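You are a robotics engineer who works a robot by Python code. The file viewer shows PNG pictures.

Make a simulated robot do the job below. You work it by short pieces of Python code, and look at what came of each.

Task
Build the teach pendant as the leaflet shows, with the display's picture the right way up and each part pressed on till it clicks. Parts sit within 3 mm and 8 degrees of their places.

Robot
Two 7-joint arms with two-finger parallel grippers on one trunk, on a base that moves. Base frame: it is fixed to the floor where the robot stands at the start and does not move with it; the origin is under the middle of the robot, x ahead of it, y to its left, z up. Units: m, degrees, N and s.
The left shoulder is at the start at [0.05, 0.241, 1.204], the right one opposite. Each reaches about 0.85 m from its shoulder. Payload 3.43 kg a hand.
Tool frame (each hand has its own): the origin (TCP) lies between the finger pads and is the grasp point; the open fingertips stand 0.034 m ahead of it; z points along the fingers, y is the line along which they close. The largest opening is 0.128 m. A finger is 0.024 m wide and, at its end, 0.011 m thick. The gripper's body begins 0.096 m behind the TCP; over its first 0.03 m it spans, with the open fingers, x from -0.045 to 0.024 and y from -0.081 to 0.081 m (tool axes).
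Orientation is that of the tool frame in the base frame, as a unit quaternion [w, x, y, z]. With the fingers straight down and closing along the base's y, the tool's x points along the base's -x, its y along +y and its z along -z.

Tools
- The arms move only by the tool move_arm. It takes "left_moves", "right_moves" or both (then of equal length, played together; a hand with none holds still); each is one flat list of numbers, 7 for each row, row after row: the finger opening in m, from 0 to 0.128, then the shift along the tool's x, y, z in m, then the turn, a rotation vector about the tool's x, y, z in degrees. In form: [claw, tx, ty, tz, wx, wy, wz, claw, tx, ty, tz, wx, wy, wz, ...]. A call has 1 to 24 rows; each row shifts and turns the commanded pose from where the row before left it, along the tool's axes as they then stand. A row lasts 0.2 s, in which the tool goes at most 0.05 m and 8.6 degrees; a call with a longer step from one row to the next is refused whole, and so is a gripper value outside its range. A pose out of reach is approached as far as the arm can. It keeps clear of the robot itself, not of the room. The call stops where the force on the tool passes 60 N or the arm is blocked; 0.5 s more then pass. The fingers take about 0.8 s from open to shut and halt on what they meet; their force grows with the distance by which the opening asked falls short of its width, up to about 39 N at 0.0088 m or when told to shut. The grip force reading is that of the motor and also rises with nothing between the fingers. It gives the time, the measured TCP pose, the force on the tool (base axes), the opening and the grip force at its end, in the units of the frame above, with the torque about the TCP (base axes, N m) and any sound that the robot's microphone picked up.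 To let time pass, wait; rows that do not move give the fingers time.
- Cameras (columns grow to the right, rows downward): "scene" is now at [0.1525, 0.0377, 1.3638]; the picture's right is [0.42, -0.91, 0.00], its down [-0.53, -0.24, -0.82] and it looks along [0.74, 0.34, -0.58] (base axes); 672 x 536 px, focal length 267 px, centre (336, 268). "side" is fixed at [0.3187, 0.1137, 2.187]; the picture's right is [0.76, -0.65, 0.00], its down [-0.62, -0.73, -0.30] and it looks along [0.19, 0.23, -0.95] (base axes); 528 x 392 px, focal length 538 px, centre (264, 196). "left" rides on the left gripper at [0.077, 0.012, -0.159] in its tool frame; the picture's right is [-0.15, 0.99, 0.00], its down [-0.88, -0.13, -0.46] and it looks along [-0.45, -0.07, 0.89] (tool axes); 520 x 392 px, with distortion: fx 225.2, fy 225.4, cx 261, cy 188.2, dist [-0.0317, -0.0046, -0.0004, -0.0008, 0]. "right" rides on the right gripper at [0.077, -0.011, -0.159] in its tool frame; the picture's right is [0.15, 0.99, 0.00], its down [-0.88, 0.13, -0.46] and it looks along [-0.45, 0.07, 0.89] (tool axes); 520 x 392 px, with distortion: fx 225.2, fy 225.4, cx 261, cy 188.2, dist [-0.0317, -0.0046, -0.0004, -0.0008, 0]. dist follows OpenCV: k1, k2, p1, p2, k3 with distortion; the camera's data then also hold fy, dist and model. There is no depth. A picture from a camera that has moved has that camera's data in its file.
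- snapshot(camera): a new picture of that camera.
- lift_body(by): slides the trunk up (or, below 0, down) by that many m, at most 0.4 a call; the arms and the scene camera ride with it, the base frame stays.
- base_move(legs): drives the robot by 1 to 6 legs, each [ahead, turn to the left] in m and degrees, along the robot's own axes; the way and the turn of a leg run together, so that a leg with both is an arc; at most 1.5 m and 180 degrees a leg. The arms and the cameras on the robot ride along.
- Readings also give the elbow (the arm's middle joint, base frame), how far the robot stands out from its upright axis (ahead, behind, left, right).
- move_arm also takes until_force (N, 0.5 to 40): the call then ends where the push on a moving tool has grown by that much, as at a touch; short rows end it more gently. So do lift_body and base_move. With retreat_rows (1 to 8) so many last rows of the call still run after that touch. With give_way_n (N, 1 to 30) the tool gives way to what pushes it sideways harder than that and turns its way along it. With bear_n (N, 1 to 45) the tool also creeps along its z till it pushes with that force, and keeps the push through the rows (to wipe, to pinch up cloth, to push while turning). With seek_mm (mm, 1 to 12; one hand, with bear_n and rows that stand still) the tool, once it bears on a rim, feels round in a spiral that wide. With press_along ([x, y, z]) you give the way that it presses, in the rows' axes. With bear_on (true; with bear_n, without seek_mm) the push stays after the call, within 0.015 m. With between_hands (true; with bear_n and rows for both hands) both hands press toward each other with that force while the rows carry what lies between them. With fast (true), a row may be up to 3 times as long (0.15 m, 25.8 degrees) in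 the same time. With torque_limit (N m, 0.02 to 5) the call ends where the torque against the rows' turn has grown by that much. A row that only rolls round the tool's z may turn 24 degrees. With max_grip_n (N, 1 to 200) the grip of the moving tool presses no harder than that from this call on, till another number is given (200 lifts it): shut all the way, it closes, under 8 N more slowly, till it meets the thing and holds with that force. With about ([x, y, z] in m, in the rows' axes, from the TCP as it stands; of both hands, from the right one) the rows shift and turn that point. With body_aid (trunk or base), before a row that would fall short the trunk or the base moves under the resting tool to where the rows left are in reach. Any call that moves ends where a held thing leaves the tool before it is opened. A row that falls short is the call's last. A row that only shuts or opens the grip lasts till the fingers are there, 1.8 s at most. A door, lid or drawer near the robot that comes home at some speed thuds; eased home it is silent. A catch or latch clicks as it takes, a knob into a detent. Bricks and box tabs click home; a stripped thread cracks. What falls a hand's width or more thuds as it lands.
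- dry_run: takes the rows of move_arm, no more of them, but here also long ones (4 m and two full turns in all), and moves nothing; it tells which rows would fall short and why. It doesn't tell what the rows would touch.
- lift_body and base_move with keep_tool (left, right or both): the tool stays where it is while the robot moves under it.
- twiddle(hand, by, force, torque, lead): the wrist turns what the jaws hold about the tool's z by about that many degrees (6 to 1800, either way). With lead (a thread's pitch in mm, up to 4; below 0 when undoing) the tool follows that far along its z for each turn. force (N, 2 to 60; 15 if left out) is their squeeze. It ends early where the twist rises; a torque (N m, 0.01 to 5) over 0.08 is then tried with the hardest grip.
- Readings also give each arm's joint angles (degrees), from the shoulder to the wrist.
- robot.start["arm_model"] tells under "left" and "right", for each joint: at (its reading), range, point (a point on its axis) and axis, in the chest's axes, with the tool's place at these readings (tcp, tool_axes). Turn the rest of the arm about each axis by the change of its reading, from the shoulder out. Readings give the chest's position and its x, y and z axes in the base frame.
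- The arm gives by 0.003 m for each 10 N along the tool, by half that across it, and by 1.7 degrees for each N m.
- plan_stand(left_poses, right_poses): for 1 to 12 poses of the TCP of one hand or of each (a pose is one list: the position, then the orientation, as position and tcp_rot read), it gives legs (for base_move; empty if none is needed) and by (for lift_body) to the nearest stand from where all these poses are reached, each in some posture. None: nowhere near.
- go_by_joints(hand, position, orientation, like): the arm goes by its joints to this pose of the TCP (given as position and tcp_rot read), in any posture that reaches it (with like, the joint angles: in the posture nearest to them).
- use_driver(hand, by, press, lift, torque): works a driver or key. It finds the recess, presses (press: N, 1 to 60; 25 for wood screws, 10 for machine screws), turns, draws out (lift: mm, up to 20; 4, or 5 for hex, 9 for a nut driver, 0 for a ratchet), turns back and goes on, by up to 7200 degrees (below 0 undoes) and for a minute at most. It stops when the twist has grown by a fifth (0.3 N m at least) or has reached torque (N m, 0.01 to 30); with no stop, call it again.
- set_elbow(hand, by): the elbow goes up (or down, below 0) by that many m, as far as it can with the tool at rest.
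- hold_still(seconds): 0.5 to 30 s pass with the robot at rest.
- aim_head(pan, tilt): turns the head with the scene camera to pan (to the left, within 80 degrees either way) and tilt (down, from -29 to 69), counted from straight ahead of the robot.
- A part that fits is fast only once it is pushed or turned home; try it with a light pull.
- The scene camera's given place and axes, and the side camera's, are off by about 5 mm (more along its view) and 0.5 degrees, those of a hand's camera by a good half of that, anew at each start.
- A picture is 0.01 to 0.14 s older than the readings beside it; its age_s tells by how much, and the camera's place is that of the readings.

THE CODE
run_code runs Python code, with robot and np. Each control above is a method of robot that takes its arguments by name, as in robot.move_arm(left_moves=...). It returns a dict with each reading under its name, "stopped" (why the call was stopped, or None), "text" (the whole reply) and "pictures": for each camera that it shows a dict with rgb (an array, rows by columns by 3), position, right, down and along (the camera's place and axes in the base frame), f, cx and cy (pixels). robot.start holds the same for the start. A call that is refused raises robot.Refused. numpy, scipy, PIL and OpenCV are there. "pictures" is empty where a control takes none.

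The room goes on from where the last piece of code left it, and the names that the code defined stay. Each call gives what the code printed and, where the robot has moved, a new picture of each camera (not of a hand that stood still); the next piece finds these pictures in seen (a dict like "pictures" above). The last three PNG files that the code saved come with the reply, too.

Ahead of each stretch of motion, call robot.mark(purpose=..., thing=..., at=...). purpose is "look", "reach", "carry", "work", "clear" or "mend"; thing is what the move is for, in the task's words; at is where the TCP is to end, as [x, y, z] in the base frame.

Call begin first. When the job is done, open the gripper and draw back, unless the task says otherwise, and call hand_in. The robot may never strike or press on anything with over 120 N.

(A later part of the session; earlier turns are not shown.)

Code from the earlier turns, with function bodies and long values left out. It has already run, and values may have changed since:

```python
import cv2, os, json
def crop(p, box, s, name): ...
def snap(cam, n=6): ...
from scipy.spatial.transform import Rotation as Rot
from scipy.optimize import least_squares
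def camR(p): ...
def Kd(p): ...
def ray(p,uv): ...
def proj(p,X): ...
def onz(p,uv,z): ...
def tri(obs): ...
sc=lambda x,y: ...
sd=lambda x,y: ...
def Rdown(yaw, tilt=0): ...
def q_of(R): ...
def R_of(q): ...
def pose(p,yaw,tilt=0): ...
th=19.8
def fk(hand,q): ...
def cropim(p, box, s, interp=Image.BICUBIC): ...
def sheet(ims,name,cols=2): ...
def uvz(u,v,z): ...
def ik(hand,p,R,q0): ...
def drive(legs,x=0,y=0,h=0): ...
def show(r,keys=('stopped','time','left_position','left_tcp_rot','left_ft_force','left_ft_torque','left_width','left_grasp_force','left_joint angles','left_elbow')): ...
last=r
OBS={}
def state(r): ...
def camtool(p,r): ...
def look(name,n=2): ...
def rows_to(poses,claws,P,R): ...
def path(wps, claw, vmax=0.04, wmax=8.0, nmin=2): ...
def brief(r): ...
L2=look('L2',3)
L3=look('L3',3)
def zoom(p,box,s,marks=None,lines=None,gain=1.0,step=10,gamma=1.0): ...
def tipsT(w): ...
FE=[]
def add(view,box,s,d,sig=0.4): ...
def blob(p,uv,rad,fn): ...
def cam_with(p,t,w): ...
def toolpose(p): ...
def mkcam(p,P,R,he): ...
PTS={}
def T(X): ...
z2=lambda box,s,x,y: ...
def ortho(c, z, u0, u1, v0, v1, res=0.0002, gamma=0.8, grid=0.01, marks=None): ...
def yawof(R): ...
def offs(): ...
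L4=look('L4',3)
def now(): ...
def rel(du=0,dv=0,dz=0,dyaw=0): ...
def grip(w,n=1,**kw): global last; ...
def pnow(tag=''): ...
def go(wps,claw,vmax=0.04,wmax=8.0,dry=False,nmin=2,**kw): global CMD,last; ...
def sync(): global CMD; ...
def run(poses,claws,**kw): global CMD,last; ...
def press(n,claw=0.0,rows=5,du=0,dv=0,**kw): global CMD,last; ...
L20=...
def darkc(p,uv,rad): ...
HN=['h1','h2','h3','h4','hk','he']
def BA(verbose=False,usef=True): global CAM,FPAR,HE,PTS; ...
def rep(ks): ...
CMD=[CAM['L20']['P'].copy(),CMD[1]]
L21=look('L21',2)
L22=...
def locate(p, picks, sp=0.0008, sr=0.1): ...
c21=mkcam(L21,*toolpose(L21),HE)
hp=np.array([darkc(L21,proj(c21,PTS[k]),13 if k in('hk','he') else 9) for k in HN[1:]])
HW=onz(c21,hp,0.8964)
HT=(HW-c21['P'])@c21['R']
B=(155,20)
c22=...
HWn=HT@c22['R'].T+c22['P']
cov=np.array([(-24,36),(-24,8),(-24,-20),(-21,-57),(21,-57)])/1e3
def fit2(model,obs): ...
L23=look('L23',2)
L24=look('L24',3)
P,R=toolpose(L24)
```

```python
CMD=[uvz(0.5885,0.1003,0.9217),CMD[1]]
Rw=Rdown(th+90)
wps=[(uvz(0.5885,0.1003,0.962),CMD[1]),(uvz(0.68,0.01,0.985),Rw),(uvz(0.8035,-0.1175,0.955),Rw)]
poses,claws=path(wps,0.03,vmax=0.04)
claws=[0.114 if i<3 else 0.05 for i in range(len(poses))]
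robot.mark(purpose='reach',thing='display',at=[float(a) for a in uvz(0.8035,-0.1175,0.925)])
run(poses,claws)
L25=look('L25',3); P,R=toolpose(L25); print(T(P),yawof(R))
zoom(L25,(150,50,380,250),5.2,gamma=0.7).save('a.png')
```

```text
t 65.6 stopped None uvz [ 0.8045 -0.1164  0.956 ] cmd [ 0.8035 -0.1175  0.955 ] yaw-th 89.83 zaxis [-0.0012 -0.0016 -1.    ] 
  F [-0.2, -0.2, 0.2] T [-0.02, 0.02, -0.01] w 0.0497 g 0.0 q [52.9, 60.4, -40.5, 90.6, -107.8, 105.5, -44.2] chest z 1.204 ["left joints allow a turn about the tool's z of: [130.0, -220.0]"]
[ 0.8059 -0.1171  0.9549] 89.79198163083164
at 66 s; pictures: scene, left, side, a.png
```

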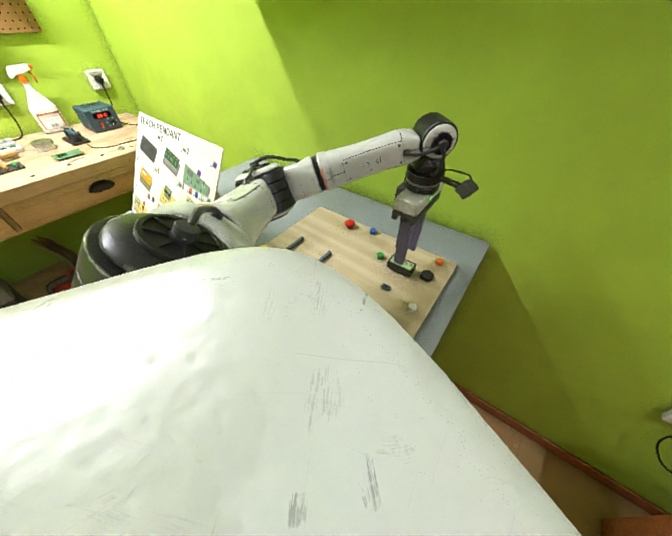

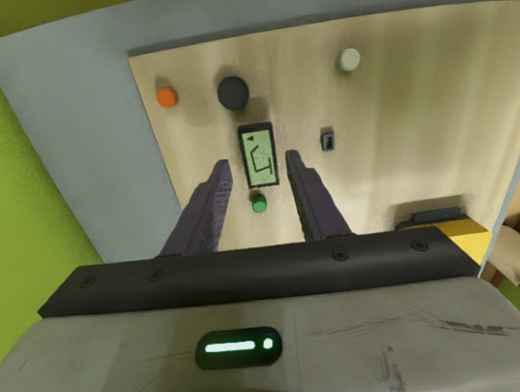

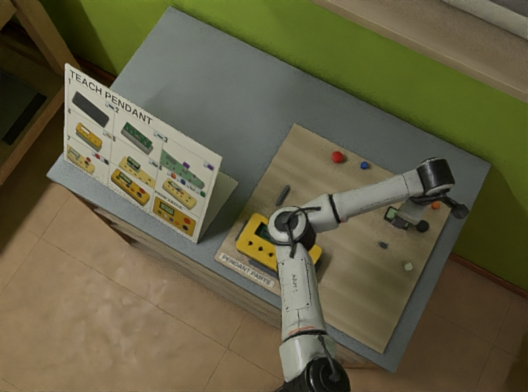

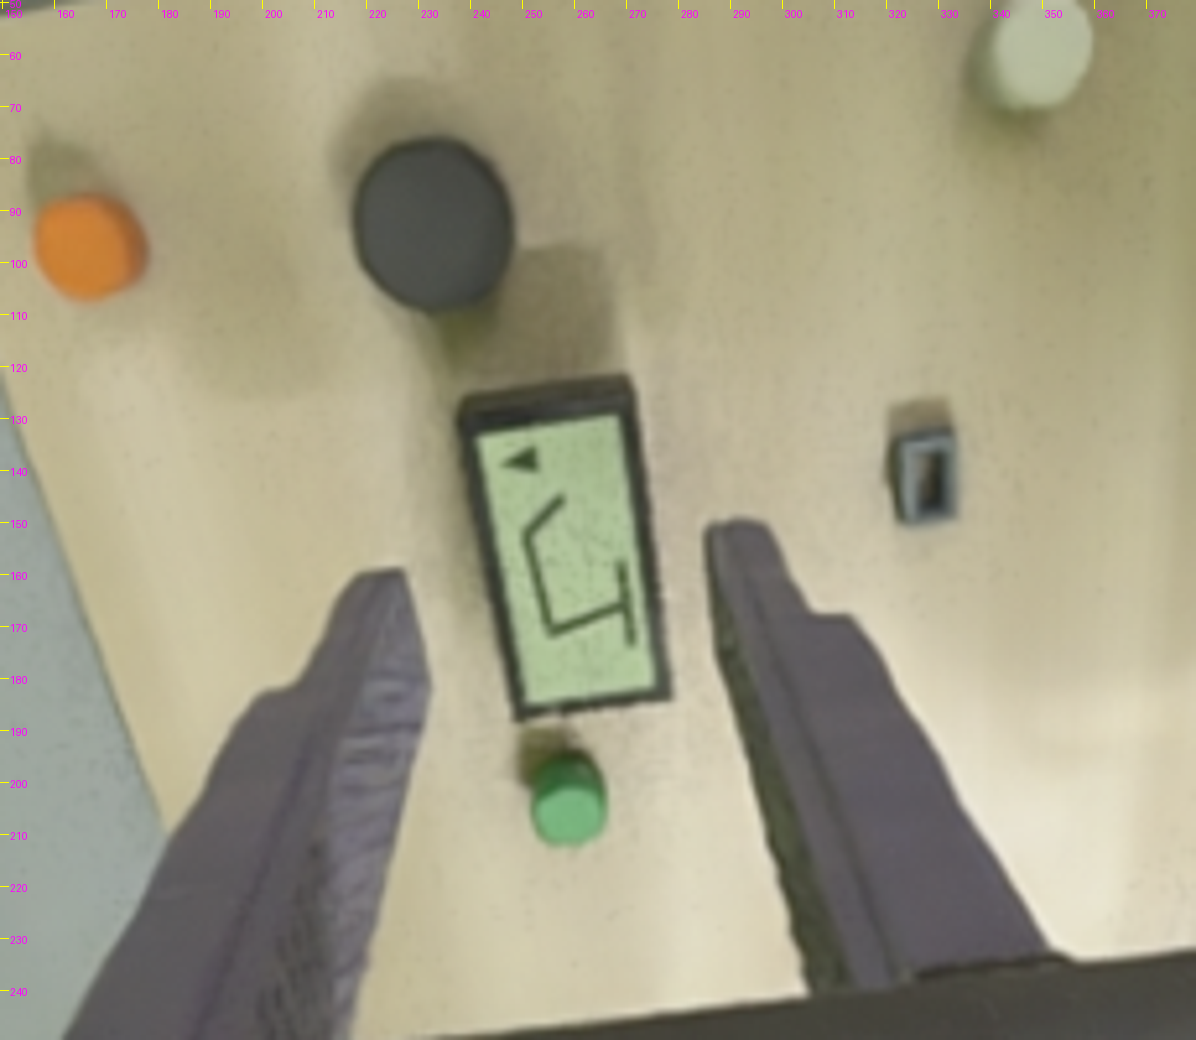

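```python
add('L25',(150,50),5.2,dict(dsBR=(475,436),dsFR=(619,413),dsFL=(655,685),dsBL=(527,706),dTri=(524,461),dJ1=(526,536),dJ2=(554,632),oT=(82,247),wT=(1043,48)))
add('L14',(40,85),6.5,dict(dJ1=(771,633),dJ2=(836,768),oT=(112,234)))
add('L13',(150,125),8,dict(dJ1=(767-560,309),dJ2=(829-560,456)))
FE.append(('L13','wT',(267.0,70.8),0.5)); FE.append(('L25','matBR',(128.5,55.5),1.0))
BA(); rep('dsBR dsFR dsFL dsBL dTri dJ1 dJ2 oT wT matBR')
print(T(CAM['L25']['P'])*1e3)
sheet([ortho(CAM[v],0.8975,0.775,0.835,-0.165,-0.075,res=0.00015,gamma=0.6) for v in('L25','L13','L14','C0')],'a.png',2)
```

```text
HE mm [-1.143   1.4347  2.0993] +- [0.5562 0.4718 0.7137] deg [-0.203   0.2311  0.0582] finger [ 1.2136 -0.7073] cost 107.92058137913673 351
  dsBR [ 817.9 -144.8  896.9] [('L1', 0.5), ('L13', 0.2), ('L14', 0.1), ('L25', 0.2)]
  dsFR [ 791.  -145.2  897.5] [('L1', 0.6), ('L13', 0.2), ('L14', 0.2), ('L25', 0.2)]
  dsFL [791.  -88.5 895.6] [('L14', 0.2), ('L25', 0.3)]
  dsBL [817.6 -88.8 897.5] [('L13', 0.2), ('L14', 0.1), ('L25', 0.1)]
  dTri [ 809.7 -138.9  896.8] [('L1', 0.4), ('L13', 0.1), ('L14', 0.2), ('L25', 0.2)]
   dJ1 [ 811.8 -124.5  896.6] [('L25', 0.3), ('L14', 0.1), ('L13', 0.1)]
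   dJ2 [ 809.5 -104.3  897.9] [('L25', 0.1), ('L14', 0.1), ('L13', 0.0)]
    oT [ 884.4 -186.4  882.7] [('L25', 0.3), ('L14', 0.3)]
    wT [ 709.5 -193.4  881.1] [('L25', 0.1), ('L13', 0.2)]
 matBR [ 912.1 -227.5  869.6] [('C0', 0.5), ('S0', 0.9), ('L13', 0.6), ('L25', 0.1)]
[ 805.6 -117.8  954.8]
at 66 s; pictures: a.png
```

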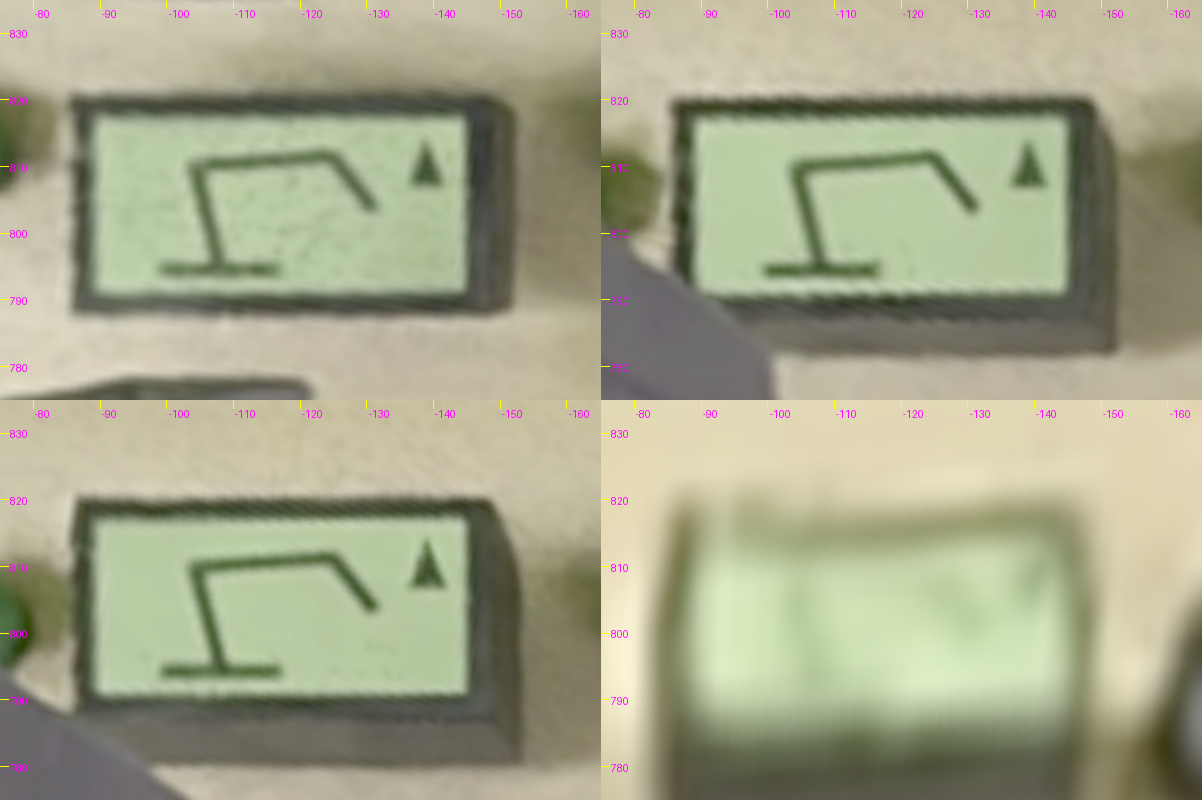

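```python
CMD=[CAM['L25']['P'].copy(),CMD[1]]
go([(uvz(0.8047,-0.1169,0.9248),Rdown(th+90.3))],0.042,vmax=0.012)
L26=look('L26',2)
def dispcorners(p,c,z):
    # corners of the light screen, from lines fitted to its edges
    a=p['rgb'].astype(float); g=a[...,1]; m=((g>120)&(g>a[...,2]*1.12)&(g>a[...,0]*1.06)).astype(np.uint8)
    m=cv2.morphologyEx(m,cv2.MORPH_CLOSE,np.ones((3,3),np.uint8))
    return m
c=mkcam(L26,*toolpose(L26),HE); print(T(c['P'])*1e3,yawof(c['R']))
zoom(L26,(205,110,310,220),8,gamma=0.7,marks=proj(c,[PTS[k] for k in('dsBR','dsFR','dsFL','dsBL','dTri','dJ1','dJ2')])).save('a.png')
```

```text
t 66.9 stopped None uvz [ 0.8037 -0.1177  0.9258] cmd [ 0.8047 -0.1169  0.9248] yaw-th 90.40 zaxis [ 0.0021 -0.0039 -1.    ] 
  F [0.1, -1.2, 0.0] T [-0.01, -0.01, 0.02] w 0.0417 g 0.0 q [49.4, 60.6, -41.3, 90.7, -108.7, 101.5, -43.8] chest z 1.204 ["left joints allow a turn about the tool's z of: [130.0, -220.0]"]
[ 804.  -117.4  925.4] 90.29636760860356
at 67 s; pictures: scene, left, side, a.png
```

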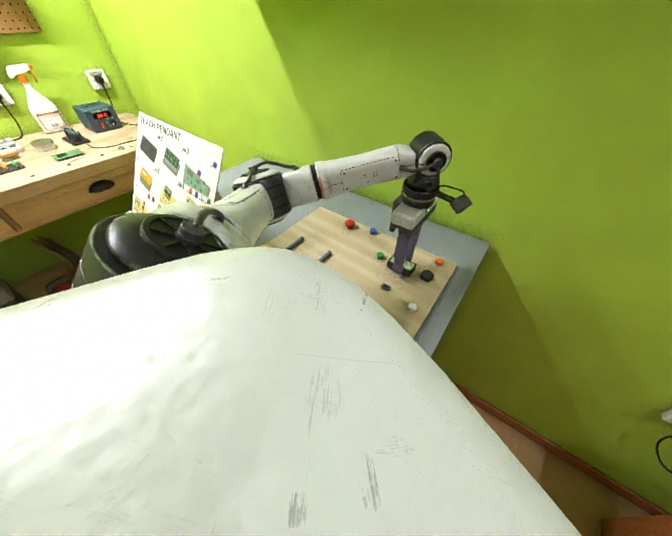

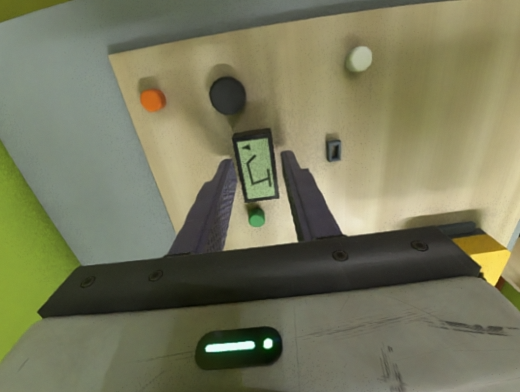

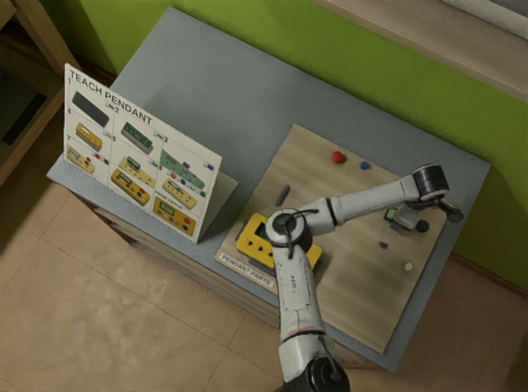

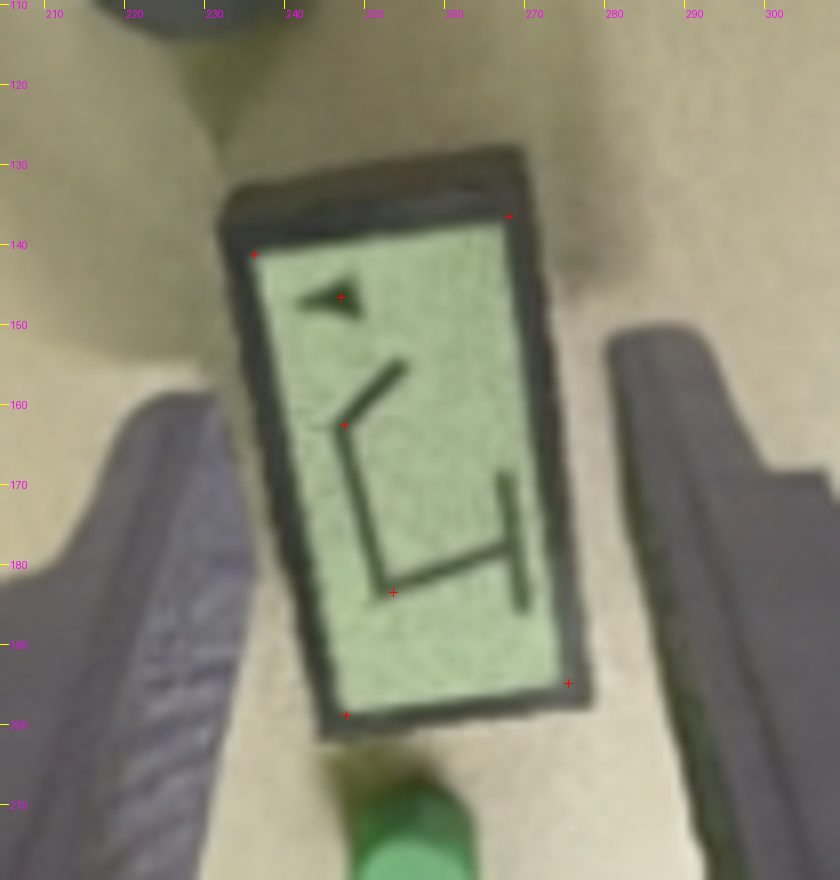

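```python
def close_with(du,dv,dz,w=0.0,**kw):
    global last,CMD
    d=CMD[1].T@uvz(du,dv,dz)
    last=robot.move_arm(left_moves=[w]+[float(a) for a in d]+[0,0,0]+[w,0,0,0,0,0,0],**kw); CMD[0]=CMD[0]+uvz(du,dv,dz); brief(last)
close_with(0.0007,0.0002,-0.0007)
L27=look('L27',3); c27=mkcam(L27,*toolpose(L27),HE); print(T(c27['P'])*1e3,yawof(c27['R']))
assert 0.028<last['left_width']<0.036
robot.mark(purpose='carry',thing='display',at=[float(a) for a in uvz(0.606,0.1385,0.944)])
Rw=Rdown(th+90.3)
go([(CMD[0]+[0,0,0.035],CMD[1]),(uvz(0.76,-0.06,0.995),Rw),(uvz(0.625,0.118,0.995),Rw),(uvz(0.607,0.137,0.982),Rw),(uvz(0.607,0.137,0.975),Rw)],0.0,vmax=0.035)
L28=look('L28',3); c28=mkcam(L28,*toolpose(L28),HE); print(T(c28['P'])*1e3,yawof(c28['R']))
sheet([zoom(L27,(205,110,310,220),6,gamma=0.7),zoom(L28,(205,110,310,220),6,gamma=0.7)],'a.png')
zoom(L28,(190,20,370,250),5,gamma=0.7).save('b.png')
```

```text
t 67.7 stopped None uvz [ 0.8039 -0.1153  0.9262] cmd [ 0.8054 -0.1167  0.9241] yaw-th 90.40 zaxis [ 0.0021 -0.0039 -1.    ] 
  F [-1.1, -1.3, 1.8] T [0.0, 0.05, -0.02] w 0.0327 g 39.0 q [49.6, 60.5, -41.4, 90.2, -108.7, 101.5, -44.1] chest z 1.204 ["left joints allow a turn about the tool's z of: [130.0, -220.0]"]
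[ 805.2 -116.4  925.5] 90.4039356250613
t 70.7 stopped None uvz [0.6069 0.139  0.9749] cmd [0.607 0.137 0.975] yaw-th 90.40 zaxis [ 0.0021 -0.0039 -1.    ] 
  F [-0.7, -0.2, 0.2] T [0.03, -0.03, 0.0] w 0.0327 g 38.8 q [50.2, 129.6, -72.4, 117.6, -73.9, 66.4, -75.3] chest z 1.2037 ["left joints allow a turn about the tool's z of: [100.0, -280.0]"]
[608.4 137.3 973.4] 90.40142242870803
at 71 s; pictures: scene, left, side, a.png, b.png
```

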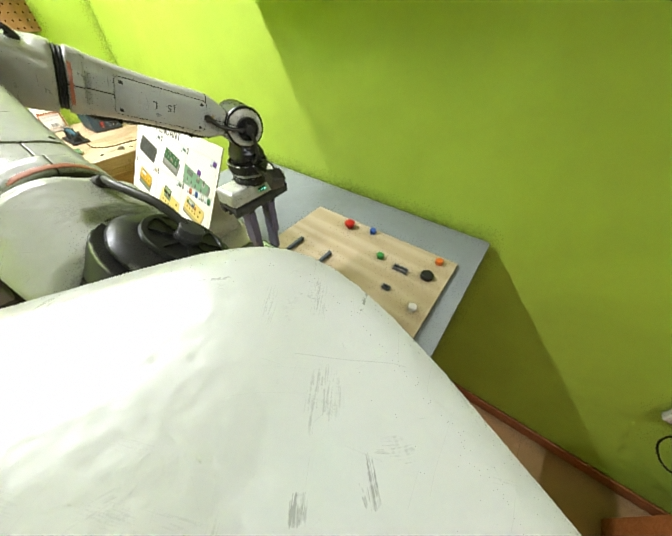

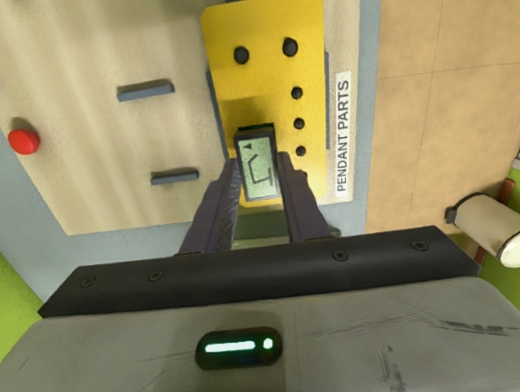

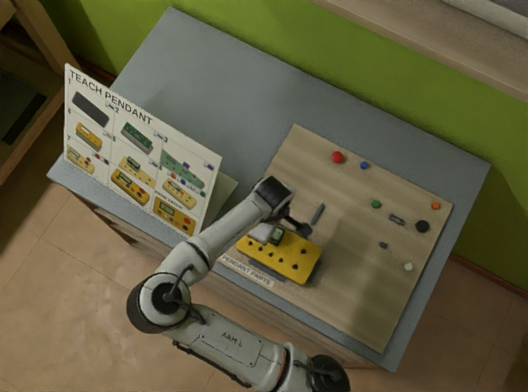

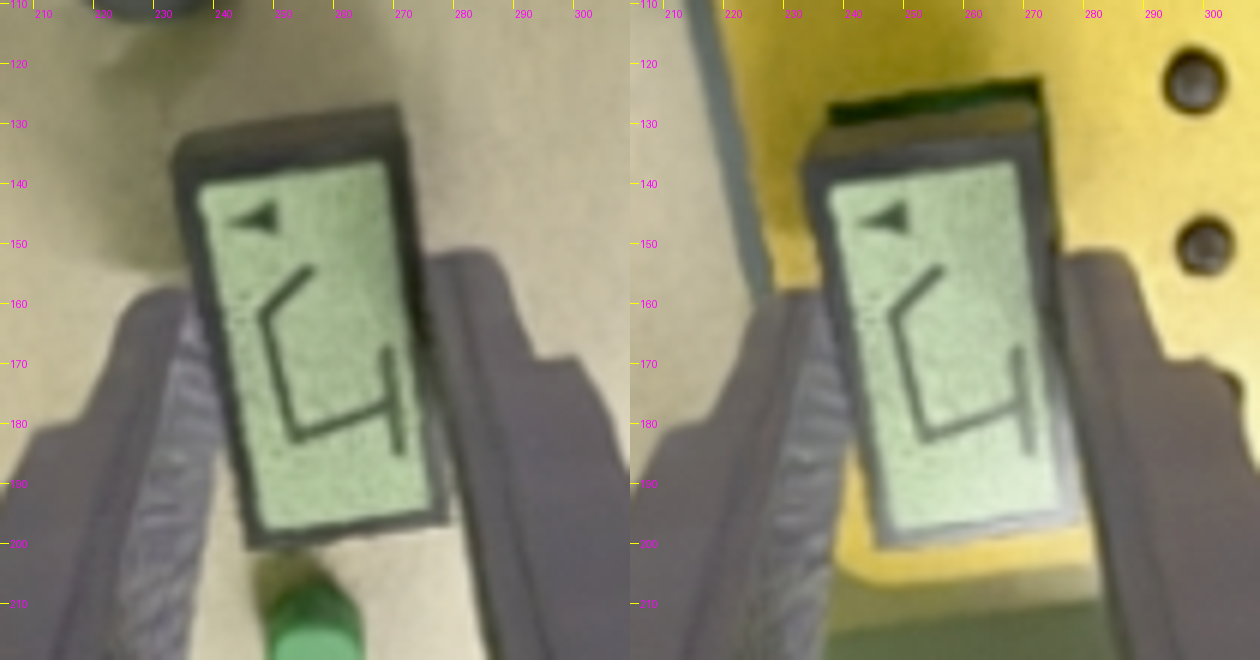

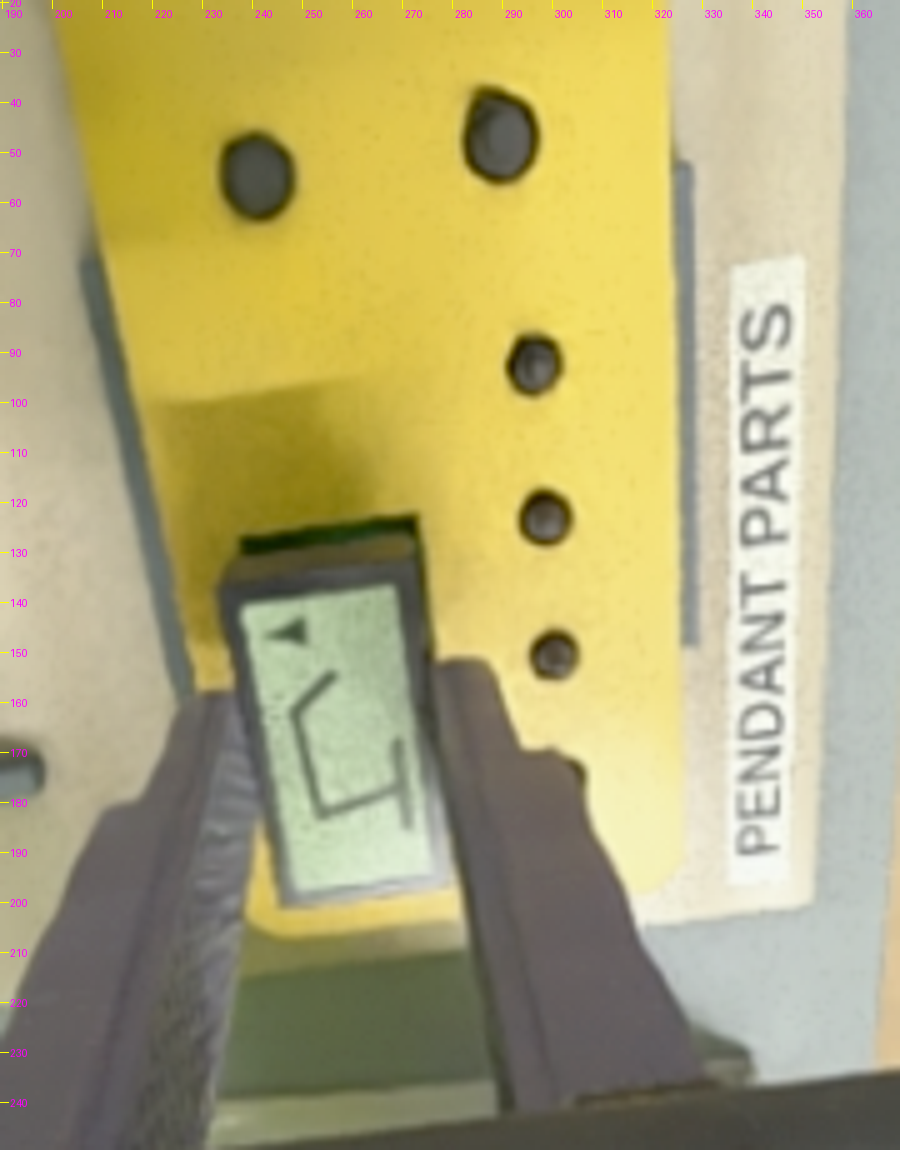

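```python
B=(155,20)
c24=locate(L24,[(PTS['nestR1'],z2(B,5,225,92),0.5),(PTS['nestR2'],z2(B,5,608,27),0.5),(PTS['labFR'],z2(B,5,972,485),0.6),(PTS['labBR'],z2(B,5,882,498),0.6),(PTS['nestF1'],z2(B,5,838,392),0.5),(PTS['nestF2'],z2(B,5,850,899),0.5)])
HS=HT@c24['R'].T+c24['P']; print(T(HS)*1e3)
cc,ca,_=fit2(cov,T(HS)[:,:2]); ZC=HS[:,2].mean(); print(cc,ca,ZC)
def covpt(b,a,z=None):
    an=np.radians(ca); return uvz((cc[0]+b*np.cos(an)-a*np.sin(an))/1e3,(cc[1]+b*np.sin(an)+a*np.cos(an))/1e3,ZC if z is None else z)
WIN=onz(c24,[z2(B,5,*a) for a in[(316,836),(521,808),(570,1108),(391,1127)]],ZC); print('window',T(WIN)*1e3,T(WIN.mean(0))*1e3)
SK=onz(c24,[z2(B,5,*a) for a in[(400,878),(478,868),(508,1033),(432,1040)]],0.8985); print('socket',T(SK.mean(0))*1e3)
B=(190,20)
pk=[(covpt(-24,a),darkc(L28,proj(c28,covpt(-24,a)),8),0.4) for a in(-20,8,36)]+[(WIN[0],z2(B,5,239,537),0.5),(WIN[1],z2(B,5,419,513),0.5),(PTS['labFR'],z2(B,5,805,254),0.6),(PTS['labBR'],z2(B,5,730,266),0.6),(PTS['matFL'],z2(B,5,813,904),0.6),(PTS['nestF1'],z2(B,5,695,161),0.6),(PTS['nestF2'],z2(B,5,699,646),0.6)]
c28=locate(L28,pk)
dp=[z2((205,110),6,*a) for a in[(198,186),(385,160),(434,510),(264,530)]]
DW=onz(c27,dp,0.897); DT=(DW-c27['P'])@c27['R']; print(DT.mean(0)*1e3)
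DN=DT@c28['R'].T+c28['P']
print(fit2(np.array([(13.4,-28),(-13.4,-28),(-13.4,28),(13.4,28)])/1e3,T(DN)[:,:2]),DN[:,2].mean())
```

```text
locate shift [0.2 1.2 0.5] res [0.43 0.76 0.27 0.06 0.92 0.31] P [588.5 101.2 922.2] yaw 90.21 tilt [ 0.1375 -0.0974]
[[563.8 138.7 908.3]
 [563.8 110.5 908.4]
 [564.4  82.4 908.4]
 [567.3  45.4 908.5]
 [609.4  45.5 908.5]]
[588.0441 102.5763] 0.3046150396463709 0.9084114890105912
window [[623.4 106.4 908.4]
 [588.1 106.1 908.4]
 [588.1 171.4 908.4]
 [623.6 171.2 908.4]] [605.8 138.8 908.4]
socket [606.  140.4 898.5]
locate shift [-0.6  0.6  0.1] res [0.17 0.12 0.17 0.44 0.18 0.29 0.34 0.29 0.77 0.05] P [607.8 137.9 973.5] yaw 90.41 tilt [-0.0229 -0.2636]
[-0.1085  0.4952 28.5307]
(array([607.3 , 137.85]), np.float64(0.3785568944484665), np.float64(0.33792287239181595)) 0.9449758171514163
at 71 s; pictures: none, as the robot has not moved
```

```python
go([rel(-0.0012,0.0011,-0.015,-0.08)],0.0,vmax=0.006)
L29=look('L29',2); c=mkcam(L29,*toolpose(L29),HE)
c29=locate(L29,[(covpt(-24,a),darkc(L29,proj(c,covpt(-24,a)),8),0.35) for a in(-20,8,36)]+[(covpt(b,-57,ZC+0.001),darkc(L29,proj(c,covpt(b,-57)),12),0.6) for b in(-21,21)])
DN=DT@c29['R'].T+c29['P']; d=T(uvz(0.606,0.139,0)-DN.mean(0)); print(d)
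assert abs(d[0])<0.002 and abs(d[1])<0.002
go([rel(d[0],d[1],-0.003),rel(d[0],d[1],-0.018)],0.0,vmax=0.0018,until_force=6)
L30=look('L30',2); P,R=toolpose(L30); print(T(P),yawof(R))
zoom(L30,(190,20,370,250),5,gamma=0.7).save('a.png')
```

```text
t 72.0 stopped None uvz [0.6037 0.1375 0.9597] cmd [0.6058 0.1381 0.96  ] yaw-th 90.40 zaxis [ 0.0016 -0.0011 -1.    ] 
  F [0.4, 0.8, 0.3] T [0.0, 0.0, 0.0] w 0.0327 g 38.8 q [49.9, 128.9, -74.8, 117.9, -75.3, 63.9, -74.8] chest z 1.2037 ["left joints allow a turn about the tool's z of: [100.0, -290.0]"]
locate shift [-0.   0.6  0. ] res [0.1  0.02 0.09 0.32 0.16] P [605.3 137.8 959.6] yaw 90.34 tilt [-0.0688 -0.0802]
[ 0.0013  0.0012 -0.931 ]
t 74.6 stopped stopped in row 10 (left hand): the force on the tool changed by as much as was asked; the commanded pose now lies on the row's line, as far along as the tool got uvz [0.6056 0.1402 0.9477] cmd [0.6071 0.1393 0.9477] yaw-th 90.40 zaxis [-0.0034 -0.0049 -1.    ] 
  F [1.2, -3.5, 1.4] T [-0.05, 0.11, 0.04] w 0.0327 g 38.8 q [51.0, 127.4, -77.0, 117.2, -76.8, 63.2, -74.5] chest z 1.2043 ["left joints allow a turn about the tool's z of: [100.0, -300.0]", 'heard: snap', "stopped in row 10 (left hand): the force on the tool changed by as much as was asked; the commanded pose now lies on the row's line, as far along as the tool got"]
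[0.6073 0.1391 0.9475] 90.33245200415139
at 75 s; pictures: scene, left, side, a.png
```

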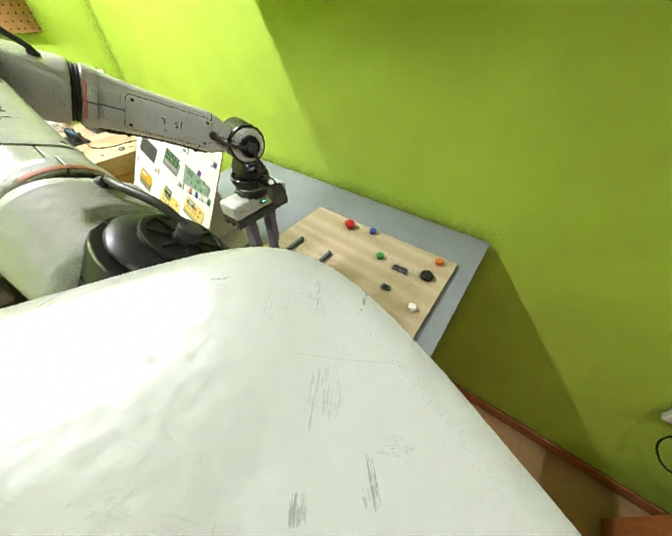

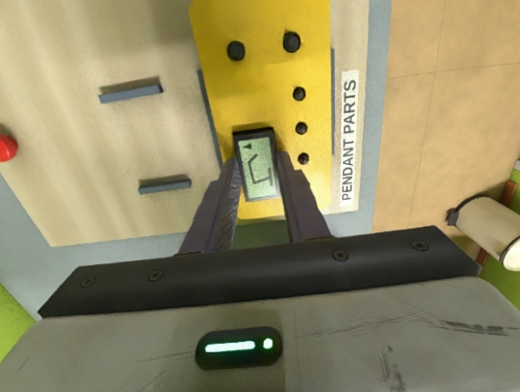

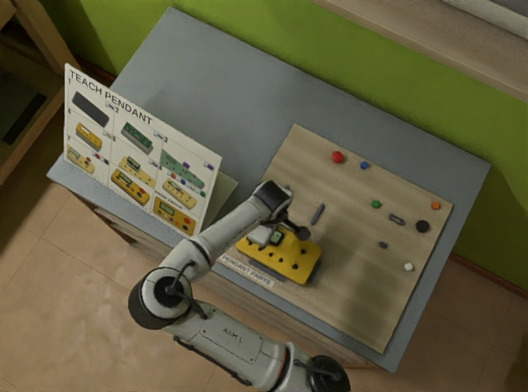

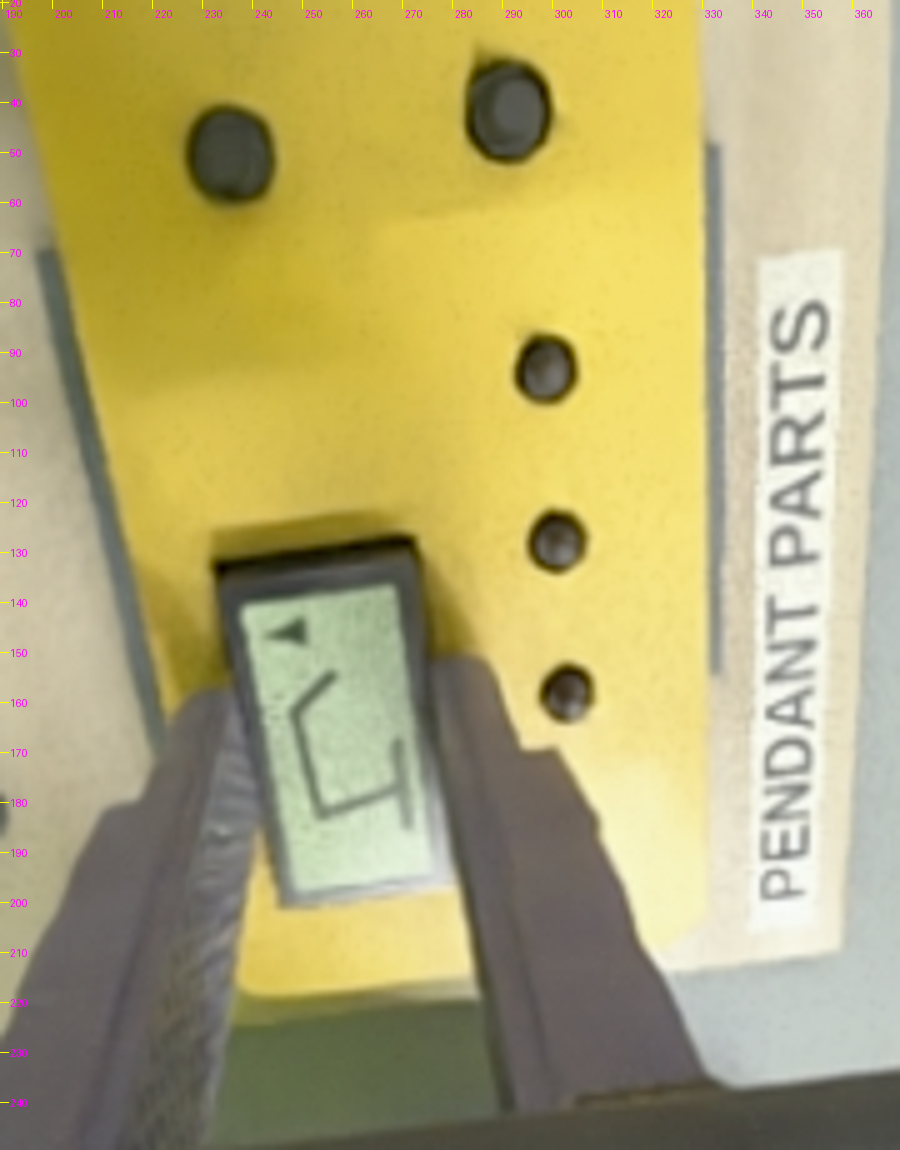

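```python
robot.mark(purpose='work',thing='display',at=[float(a) for a in uvz(0.6065,0.139,0.9465)])
press(15,rows=4,dv=-0.0004)
P,R=pnow()
robot.mark(purpose='clear',thing='display',at=[float(a) for a in uvz(0.6065,0.139,0.975)])
def release(w,up):
    global last,CMD
    last=robot.move_arm(left_moves=[0.0,0,0,-up,0,0,0,w,0,0,0,0,0,0]); CMD[0]=CMD[0]+[0,0,up]; brief(last)
release(0.044,0.0055)
L31=look('L31',2); P,R=toolpose(L31); print(T(P),yawof(R))
zoom(L31,(190,20,370,250),5,gamma=0.7).save('a.png')
# caps: fit a cylinder's outline to the colour masks of the pictures so far
CAM['L26']=mkcam(L26,*toolpose(L26),HE)
sheet([zoom(L25,(240,185,280,220),10),zoom(L26,(236,198,276,233),10),zoom(L25,(330,42,370,77),10),zoom(L26,(338,40,378,75),10),zoom(L20,(185,220,225,255),10),zoom(L2,(16,20,56,55),10),zoom(L4,(0,78,40,113),10),zoom(L4,(52,157,96,197),9),zoom(L3,(100,135,140,170),10)],'b.png',3)
```

```text
t 75.5 stopped None uvz [0.6057 0.1402 0.9473] cmd [0.6071 0.1389 0.9425] yaw-th 90.40 zaxis [-0.0006 -0.0044 -1.    ] 
  F [-0.3, -3.1, 14.5] T [-0.17, 0.22, 0.0] w 0.0327 g 38.9 q [50.9, 127.2, -77.2, 116.9, -76.9, 63.1, -74.6] chest z 1.2046 ['left_mean force: [0.18, -2.82, 12.99]', 'right_mean force: [-0.47, 0.24, 0.09]', "left joints allow a turn about the tool's z of: [100.0, -310.0]"]
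 P [607.5 139.1 947.2] yaw 90.31 z axis (u,v) deg [-0.2063 -0.2464]
t 76.7 stopped None uvz [0.606  0.1407 0.9462] cmd [0.6071 0.1389 0.948 ] yaw-th 90.40 zaxis [-0.0006 -0.0044 -1.    ] 
  F [0.2, -0.3, -0.2] T [0.0, 0.0, -0.01] w 0.0436 g 0.0 q [50.8, 127.3, -77.1, 117.1, -77.0, 63.0, -74.5] chest z 1.2043 ["left joints allow a turn about the tool's z of: [100.0, -300.0]"]
[0.6069 0.1395 0.9454] 90.32613150660465
at 77 s; pictures: scene, left, side, a.png, b.png
```

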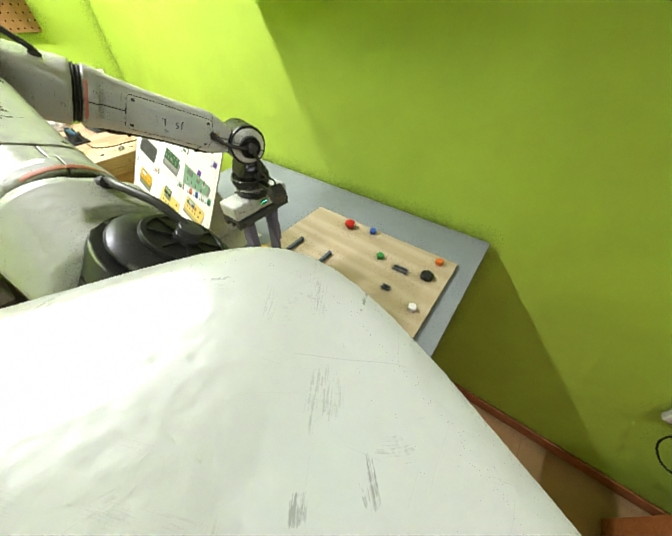

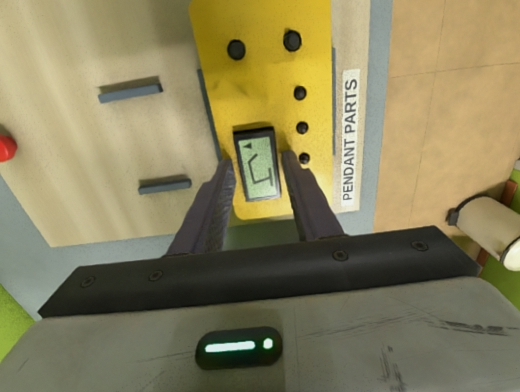

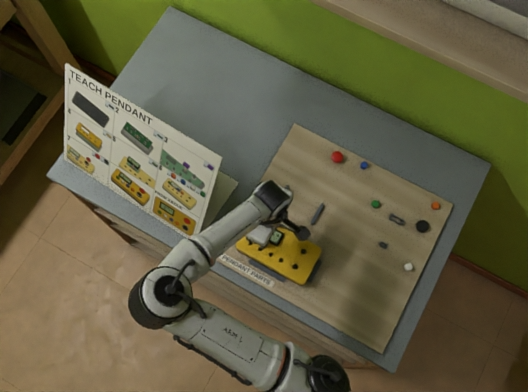

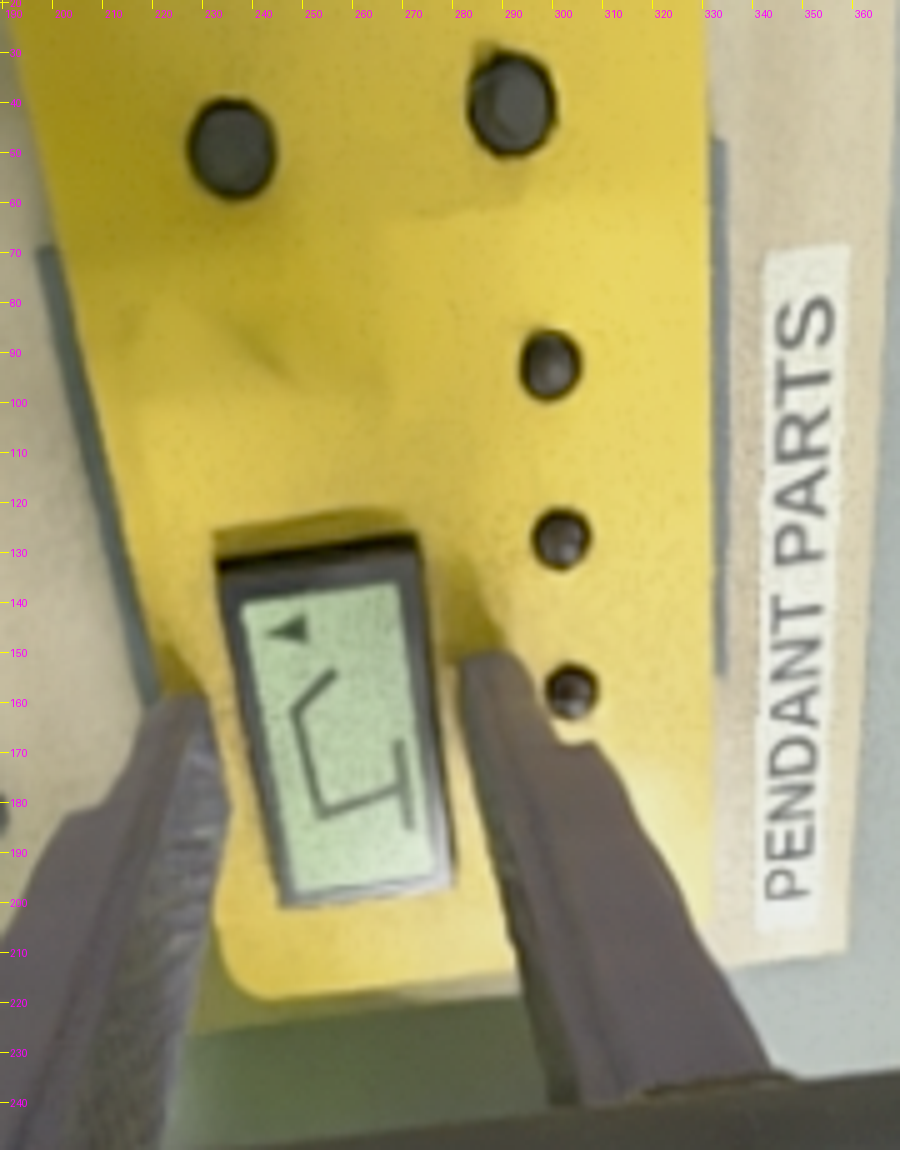

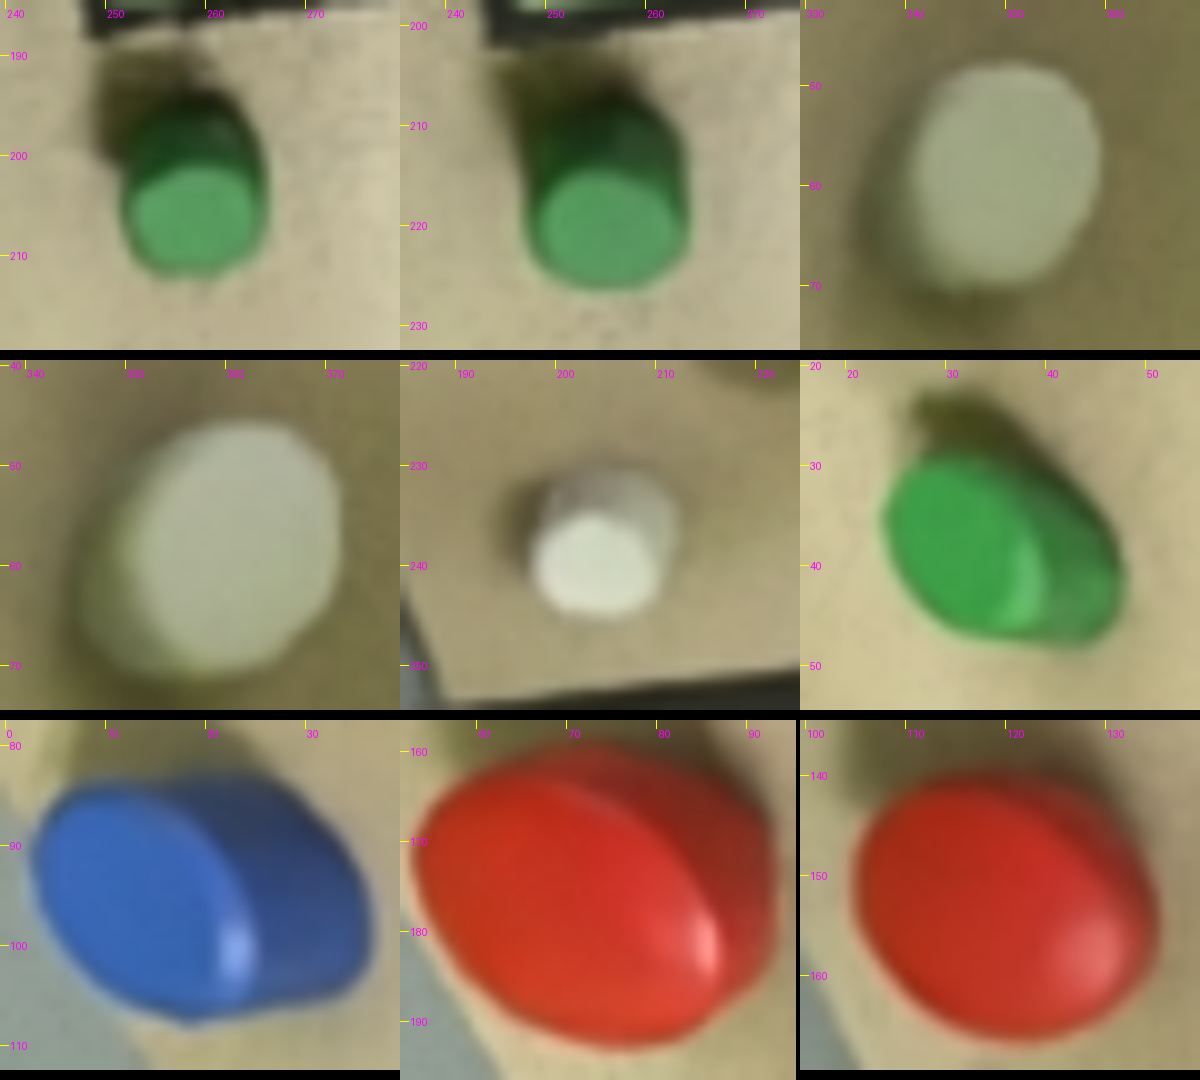

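```python
FE[:]=[f for f in FE if not (f[0]=='L25' and f[1]=='wT')]
FE+=[('L25','gT',(258.9,206.2),0.5),('L26','gT',(256.2,220.6),0.5),('L2','gT',(31.7,38.3),0.6),('L25','wT',(350.3,58.5),0.5),('L26','wT',(361.3,58.0),0.5),('L20','wT',(204,240),0.5),('L4','bT',(13.5,95.8),0.6)]
add('L26',(205,110),8,dict(dsBR=(252,255),dsFR=(504,219),dsFL=(563,686),dsBL=(341,716),dTri=(336,298),dJ1=(340,426),dJ2=(386,594)))
BA(); rep('gT wT oT blue red black')
def cylmarks(c,u,v,r,z0,z1):
    t=np.linspace(0,2*np.pi,25)
    return [proj(c,np.array([uvz(u+r*np.cos(a),v+r*np.sin(a),z) for a in t])) for z in (z0,z1)]
def capview(v,u_,v_,r,h,half=20,s=10,z0=0.8697,cam=None):
    c=cam or CAM[v]; m=proj(c,uvz(u_,v_,z0+h/2)); b=(int(m[0])-half,int(m[1])-half,int(m[0])+half,int(m[1])+half)
    return zoom(OBS[v],b,s,lines=cylmarks(c,u_,v_,r,z0,z0+h),gamma=0.7)
g=T(PTS['gT']); w=T(PTS['wT']); o=T(PTS['oT'])
sheet([capview(v,g[0],g[1],0.0085,0.012) for v in('L25','L26','L2')]+[capview(v,w[0],w[1],0.0085,0.012) for v in('L26','L20')]+[capview(v,o[0],o[1],0.0085,0.012) for v in('L14',)]+[capview(v,0.8925,0.0177,0.0085,0.012) for v in('L4','L3','L2')],'a.png',3)
sheet([capview(v,0.8185,-0.1797,0.015,0.010,25,8) for v in('L25','L14','L13')]+[capview(v,0.877,0.088,0.015,0.016,25,8) for v in('L4','L3','L2')],'b.png',3)
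```

```text
HE mm [-1.2658  1.3447  2.0894] +- [0.5464 0.4636 0.7144] deg [-0.1806  0.2541  0.0365] finger [ 1.173  -0.8085] cost 109.55698464569645 372
    gT [814.6 -52.3 881.8] [('L25', 0.1), ('L26', 0.2), ('L2', 0.4)]
    wT [ 709.8 -193.4  881.7] [('L13', 0.2), ('L25', 0.1), ('L26', 0.3), ('L20', 0.1)]
    oT [ 884.4 -186.3  882.7] [('L25', 0.3), ('L14', 0.2)]
  blue [893.7  18.6 876.9] [('C0', 0.1), ('S0', 0.1), ('L2', 0.1), ('L3', 0.0), ('L4', 0.1)]
   red [877.3  89.1 882.8] [('L1', 0.3), ('C0', 0.2), ('S0', 0.4), ('L2', 0.3), ('L3', 0.2), ('L4', 0.3)]
 black [ 820.8 -180.2  875.6] [('C0', 0.5), ('S0', 0.3), ('L1', 0.5), ('L13', 0.3)]
at 77 s; pictures: a.png, b.png
```

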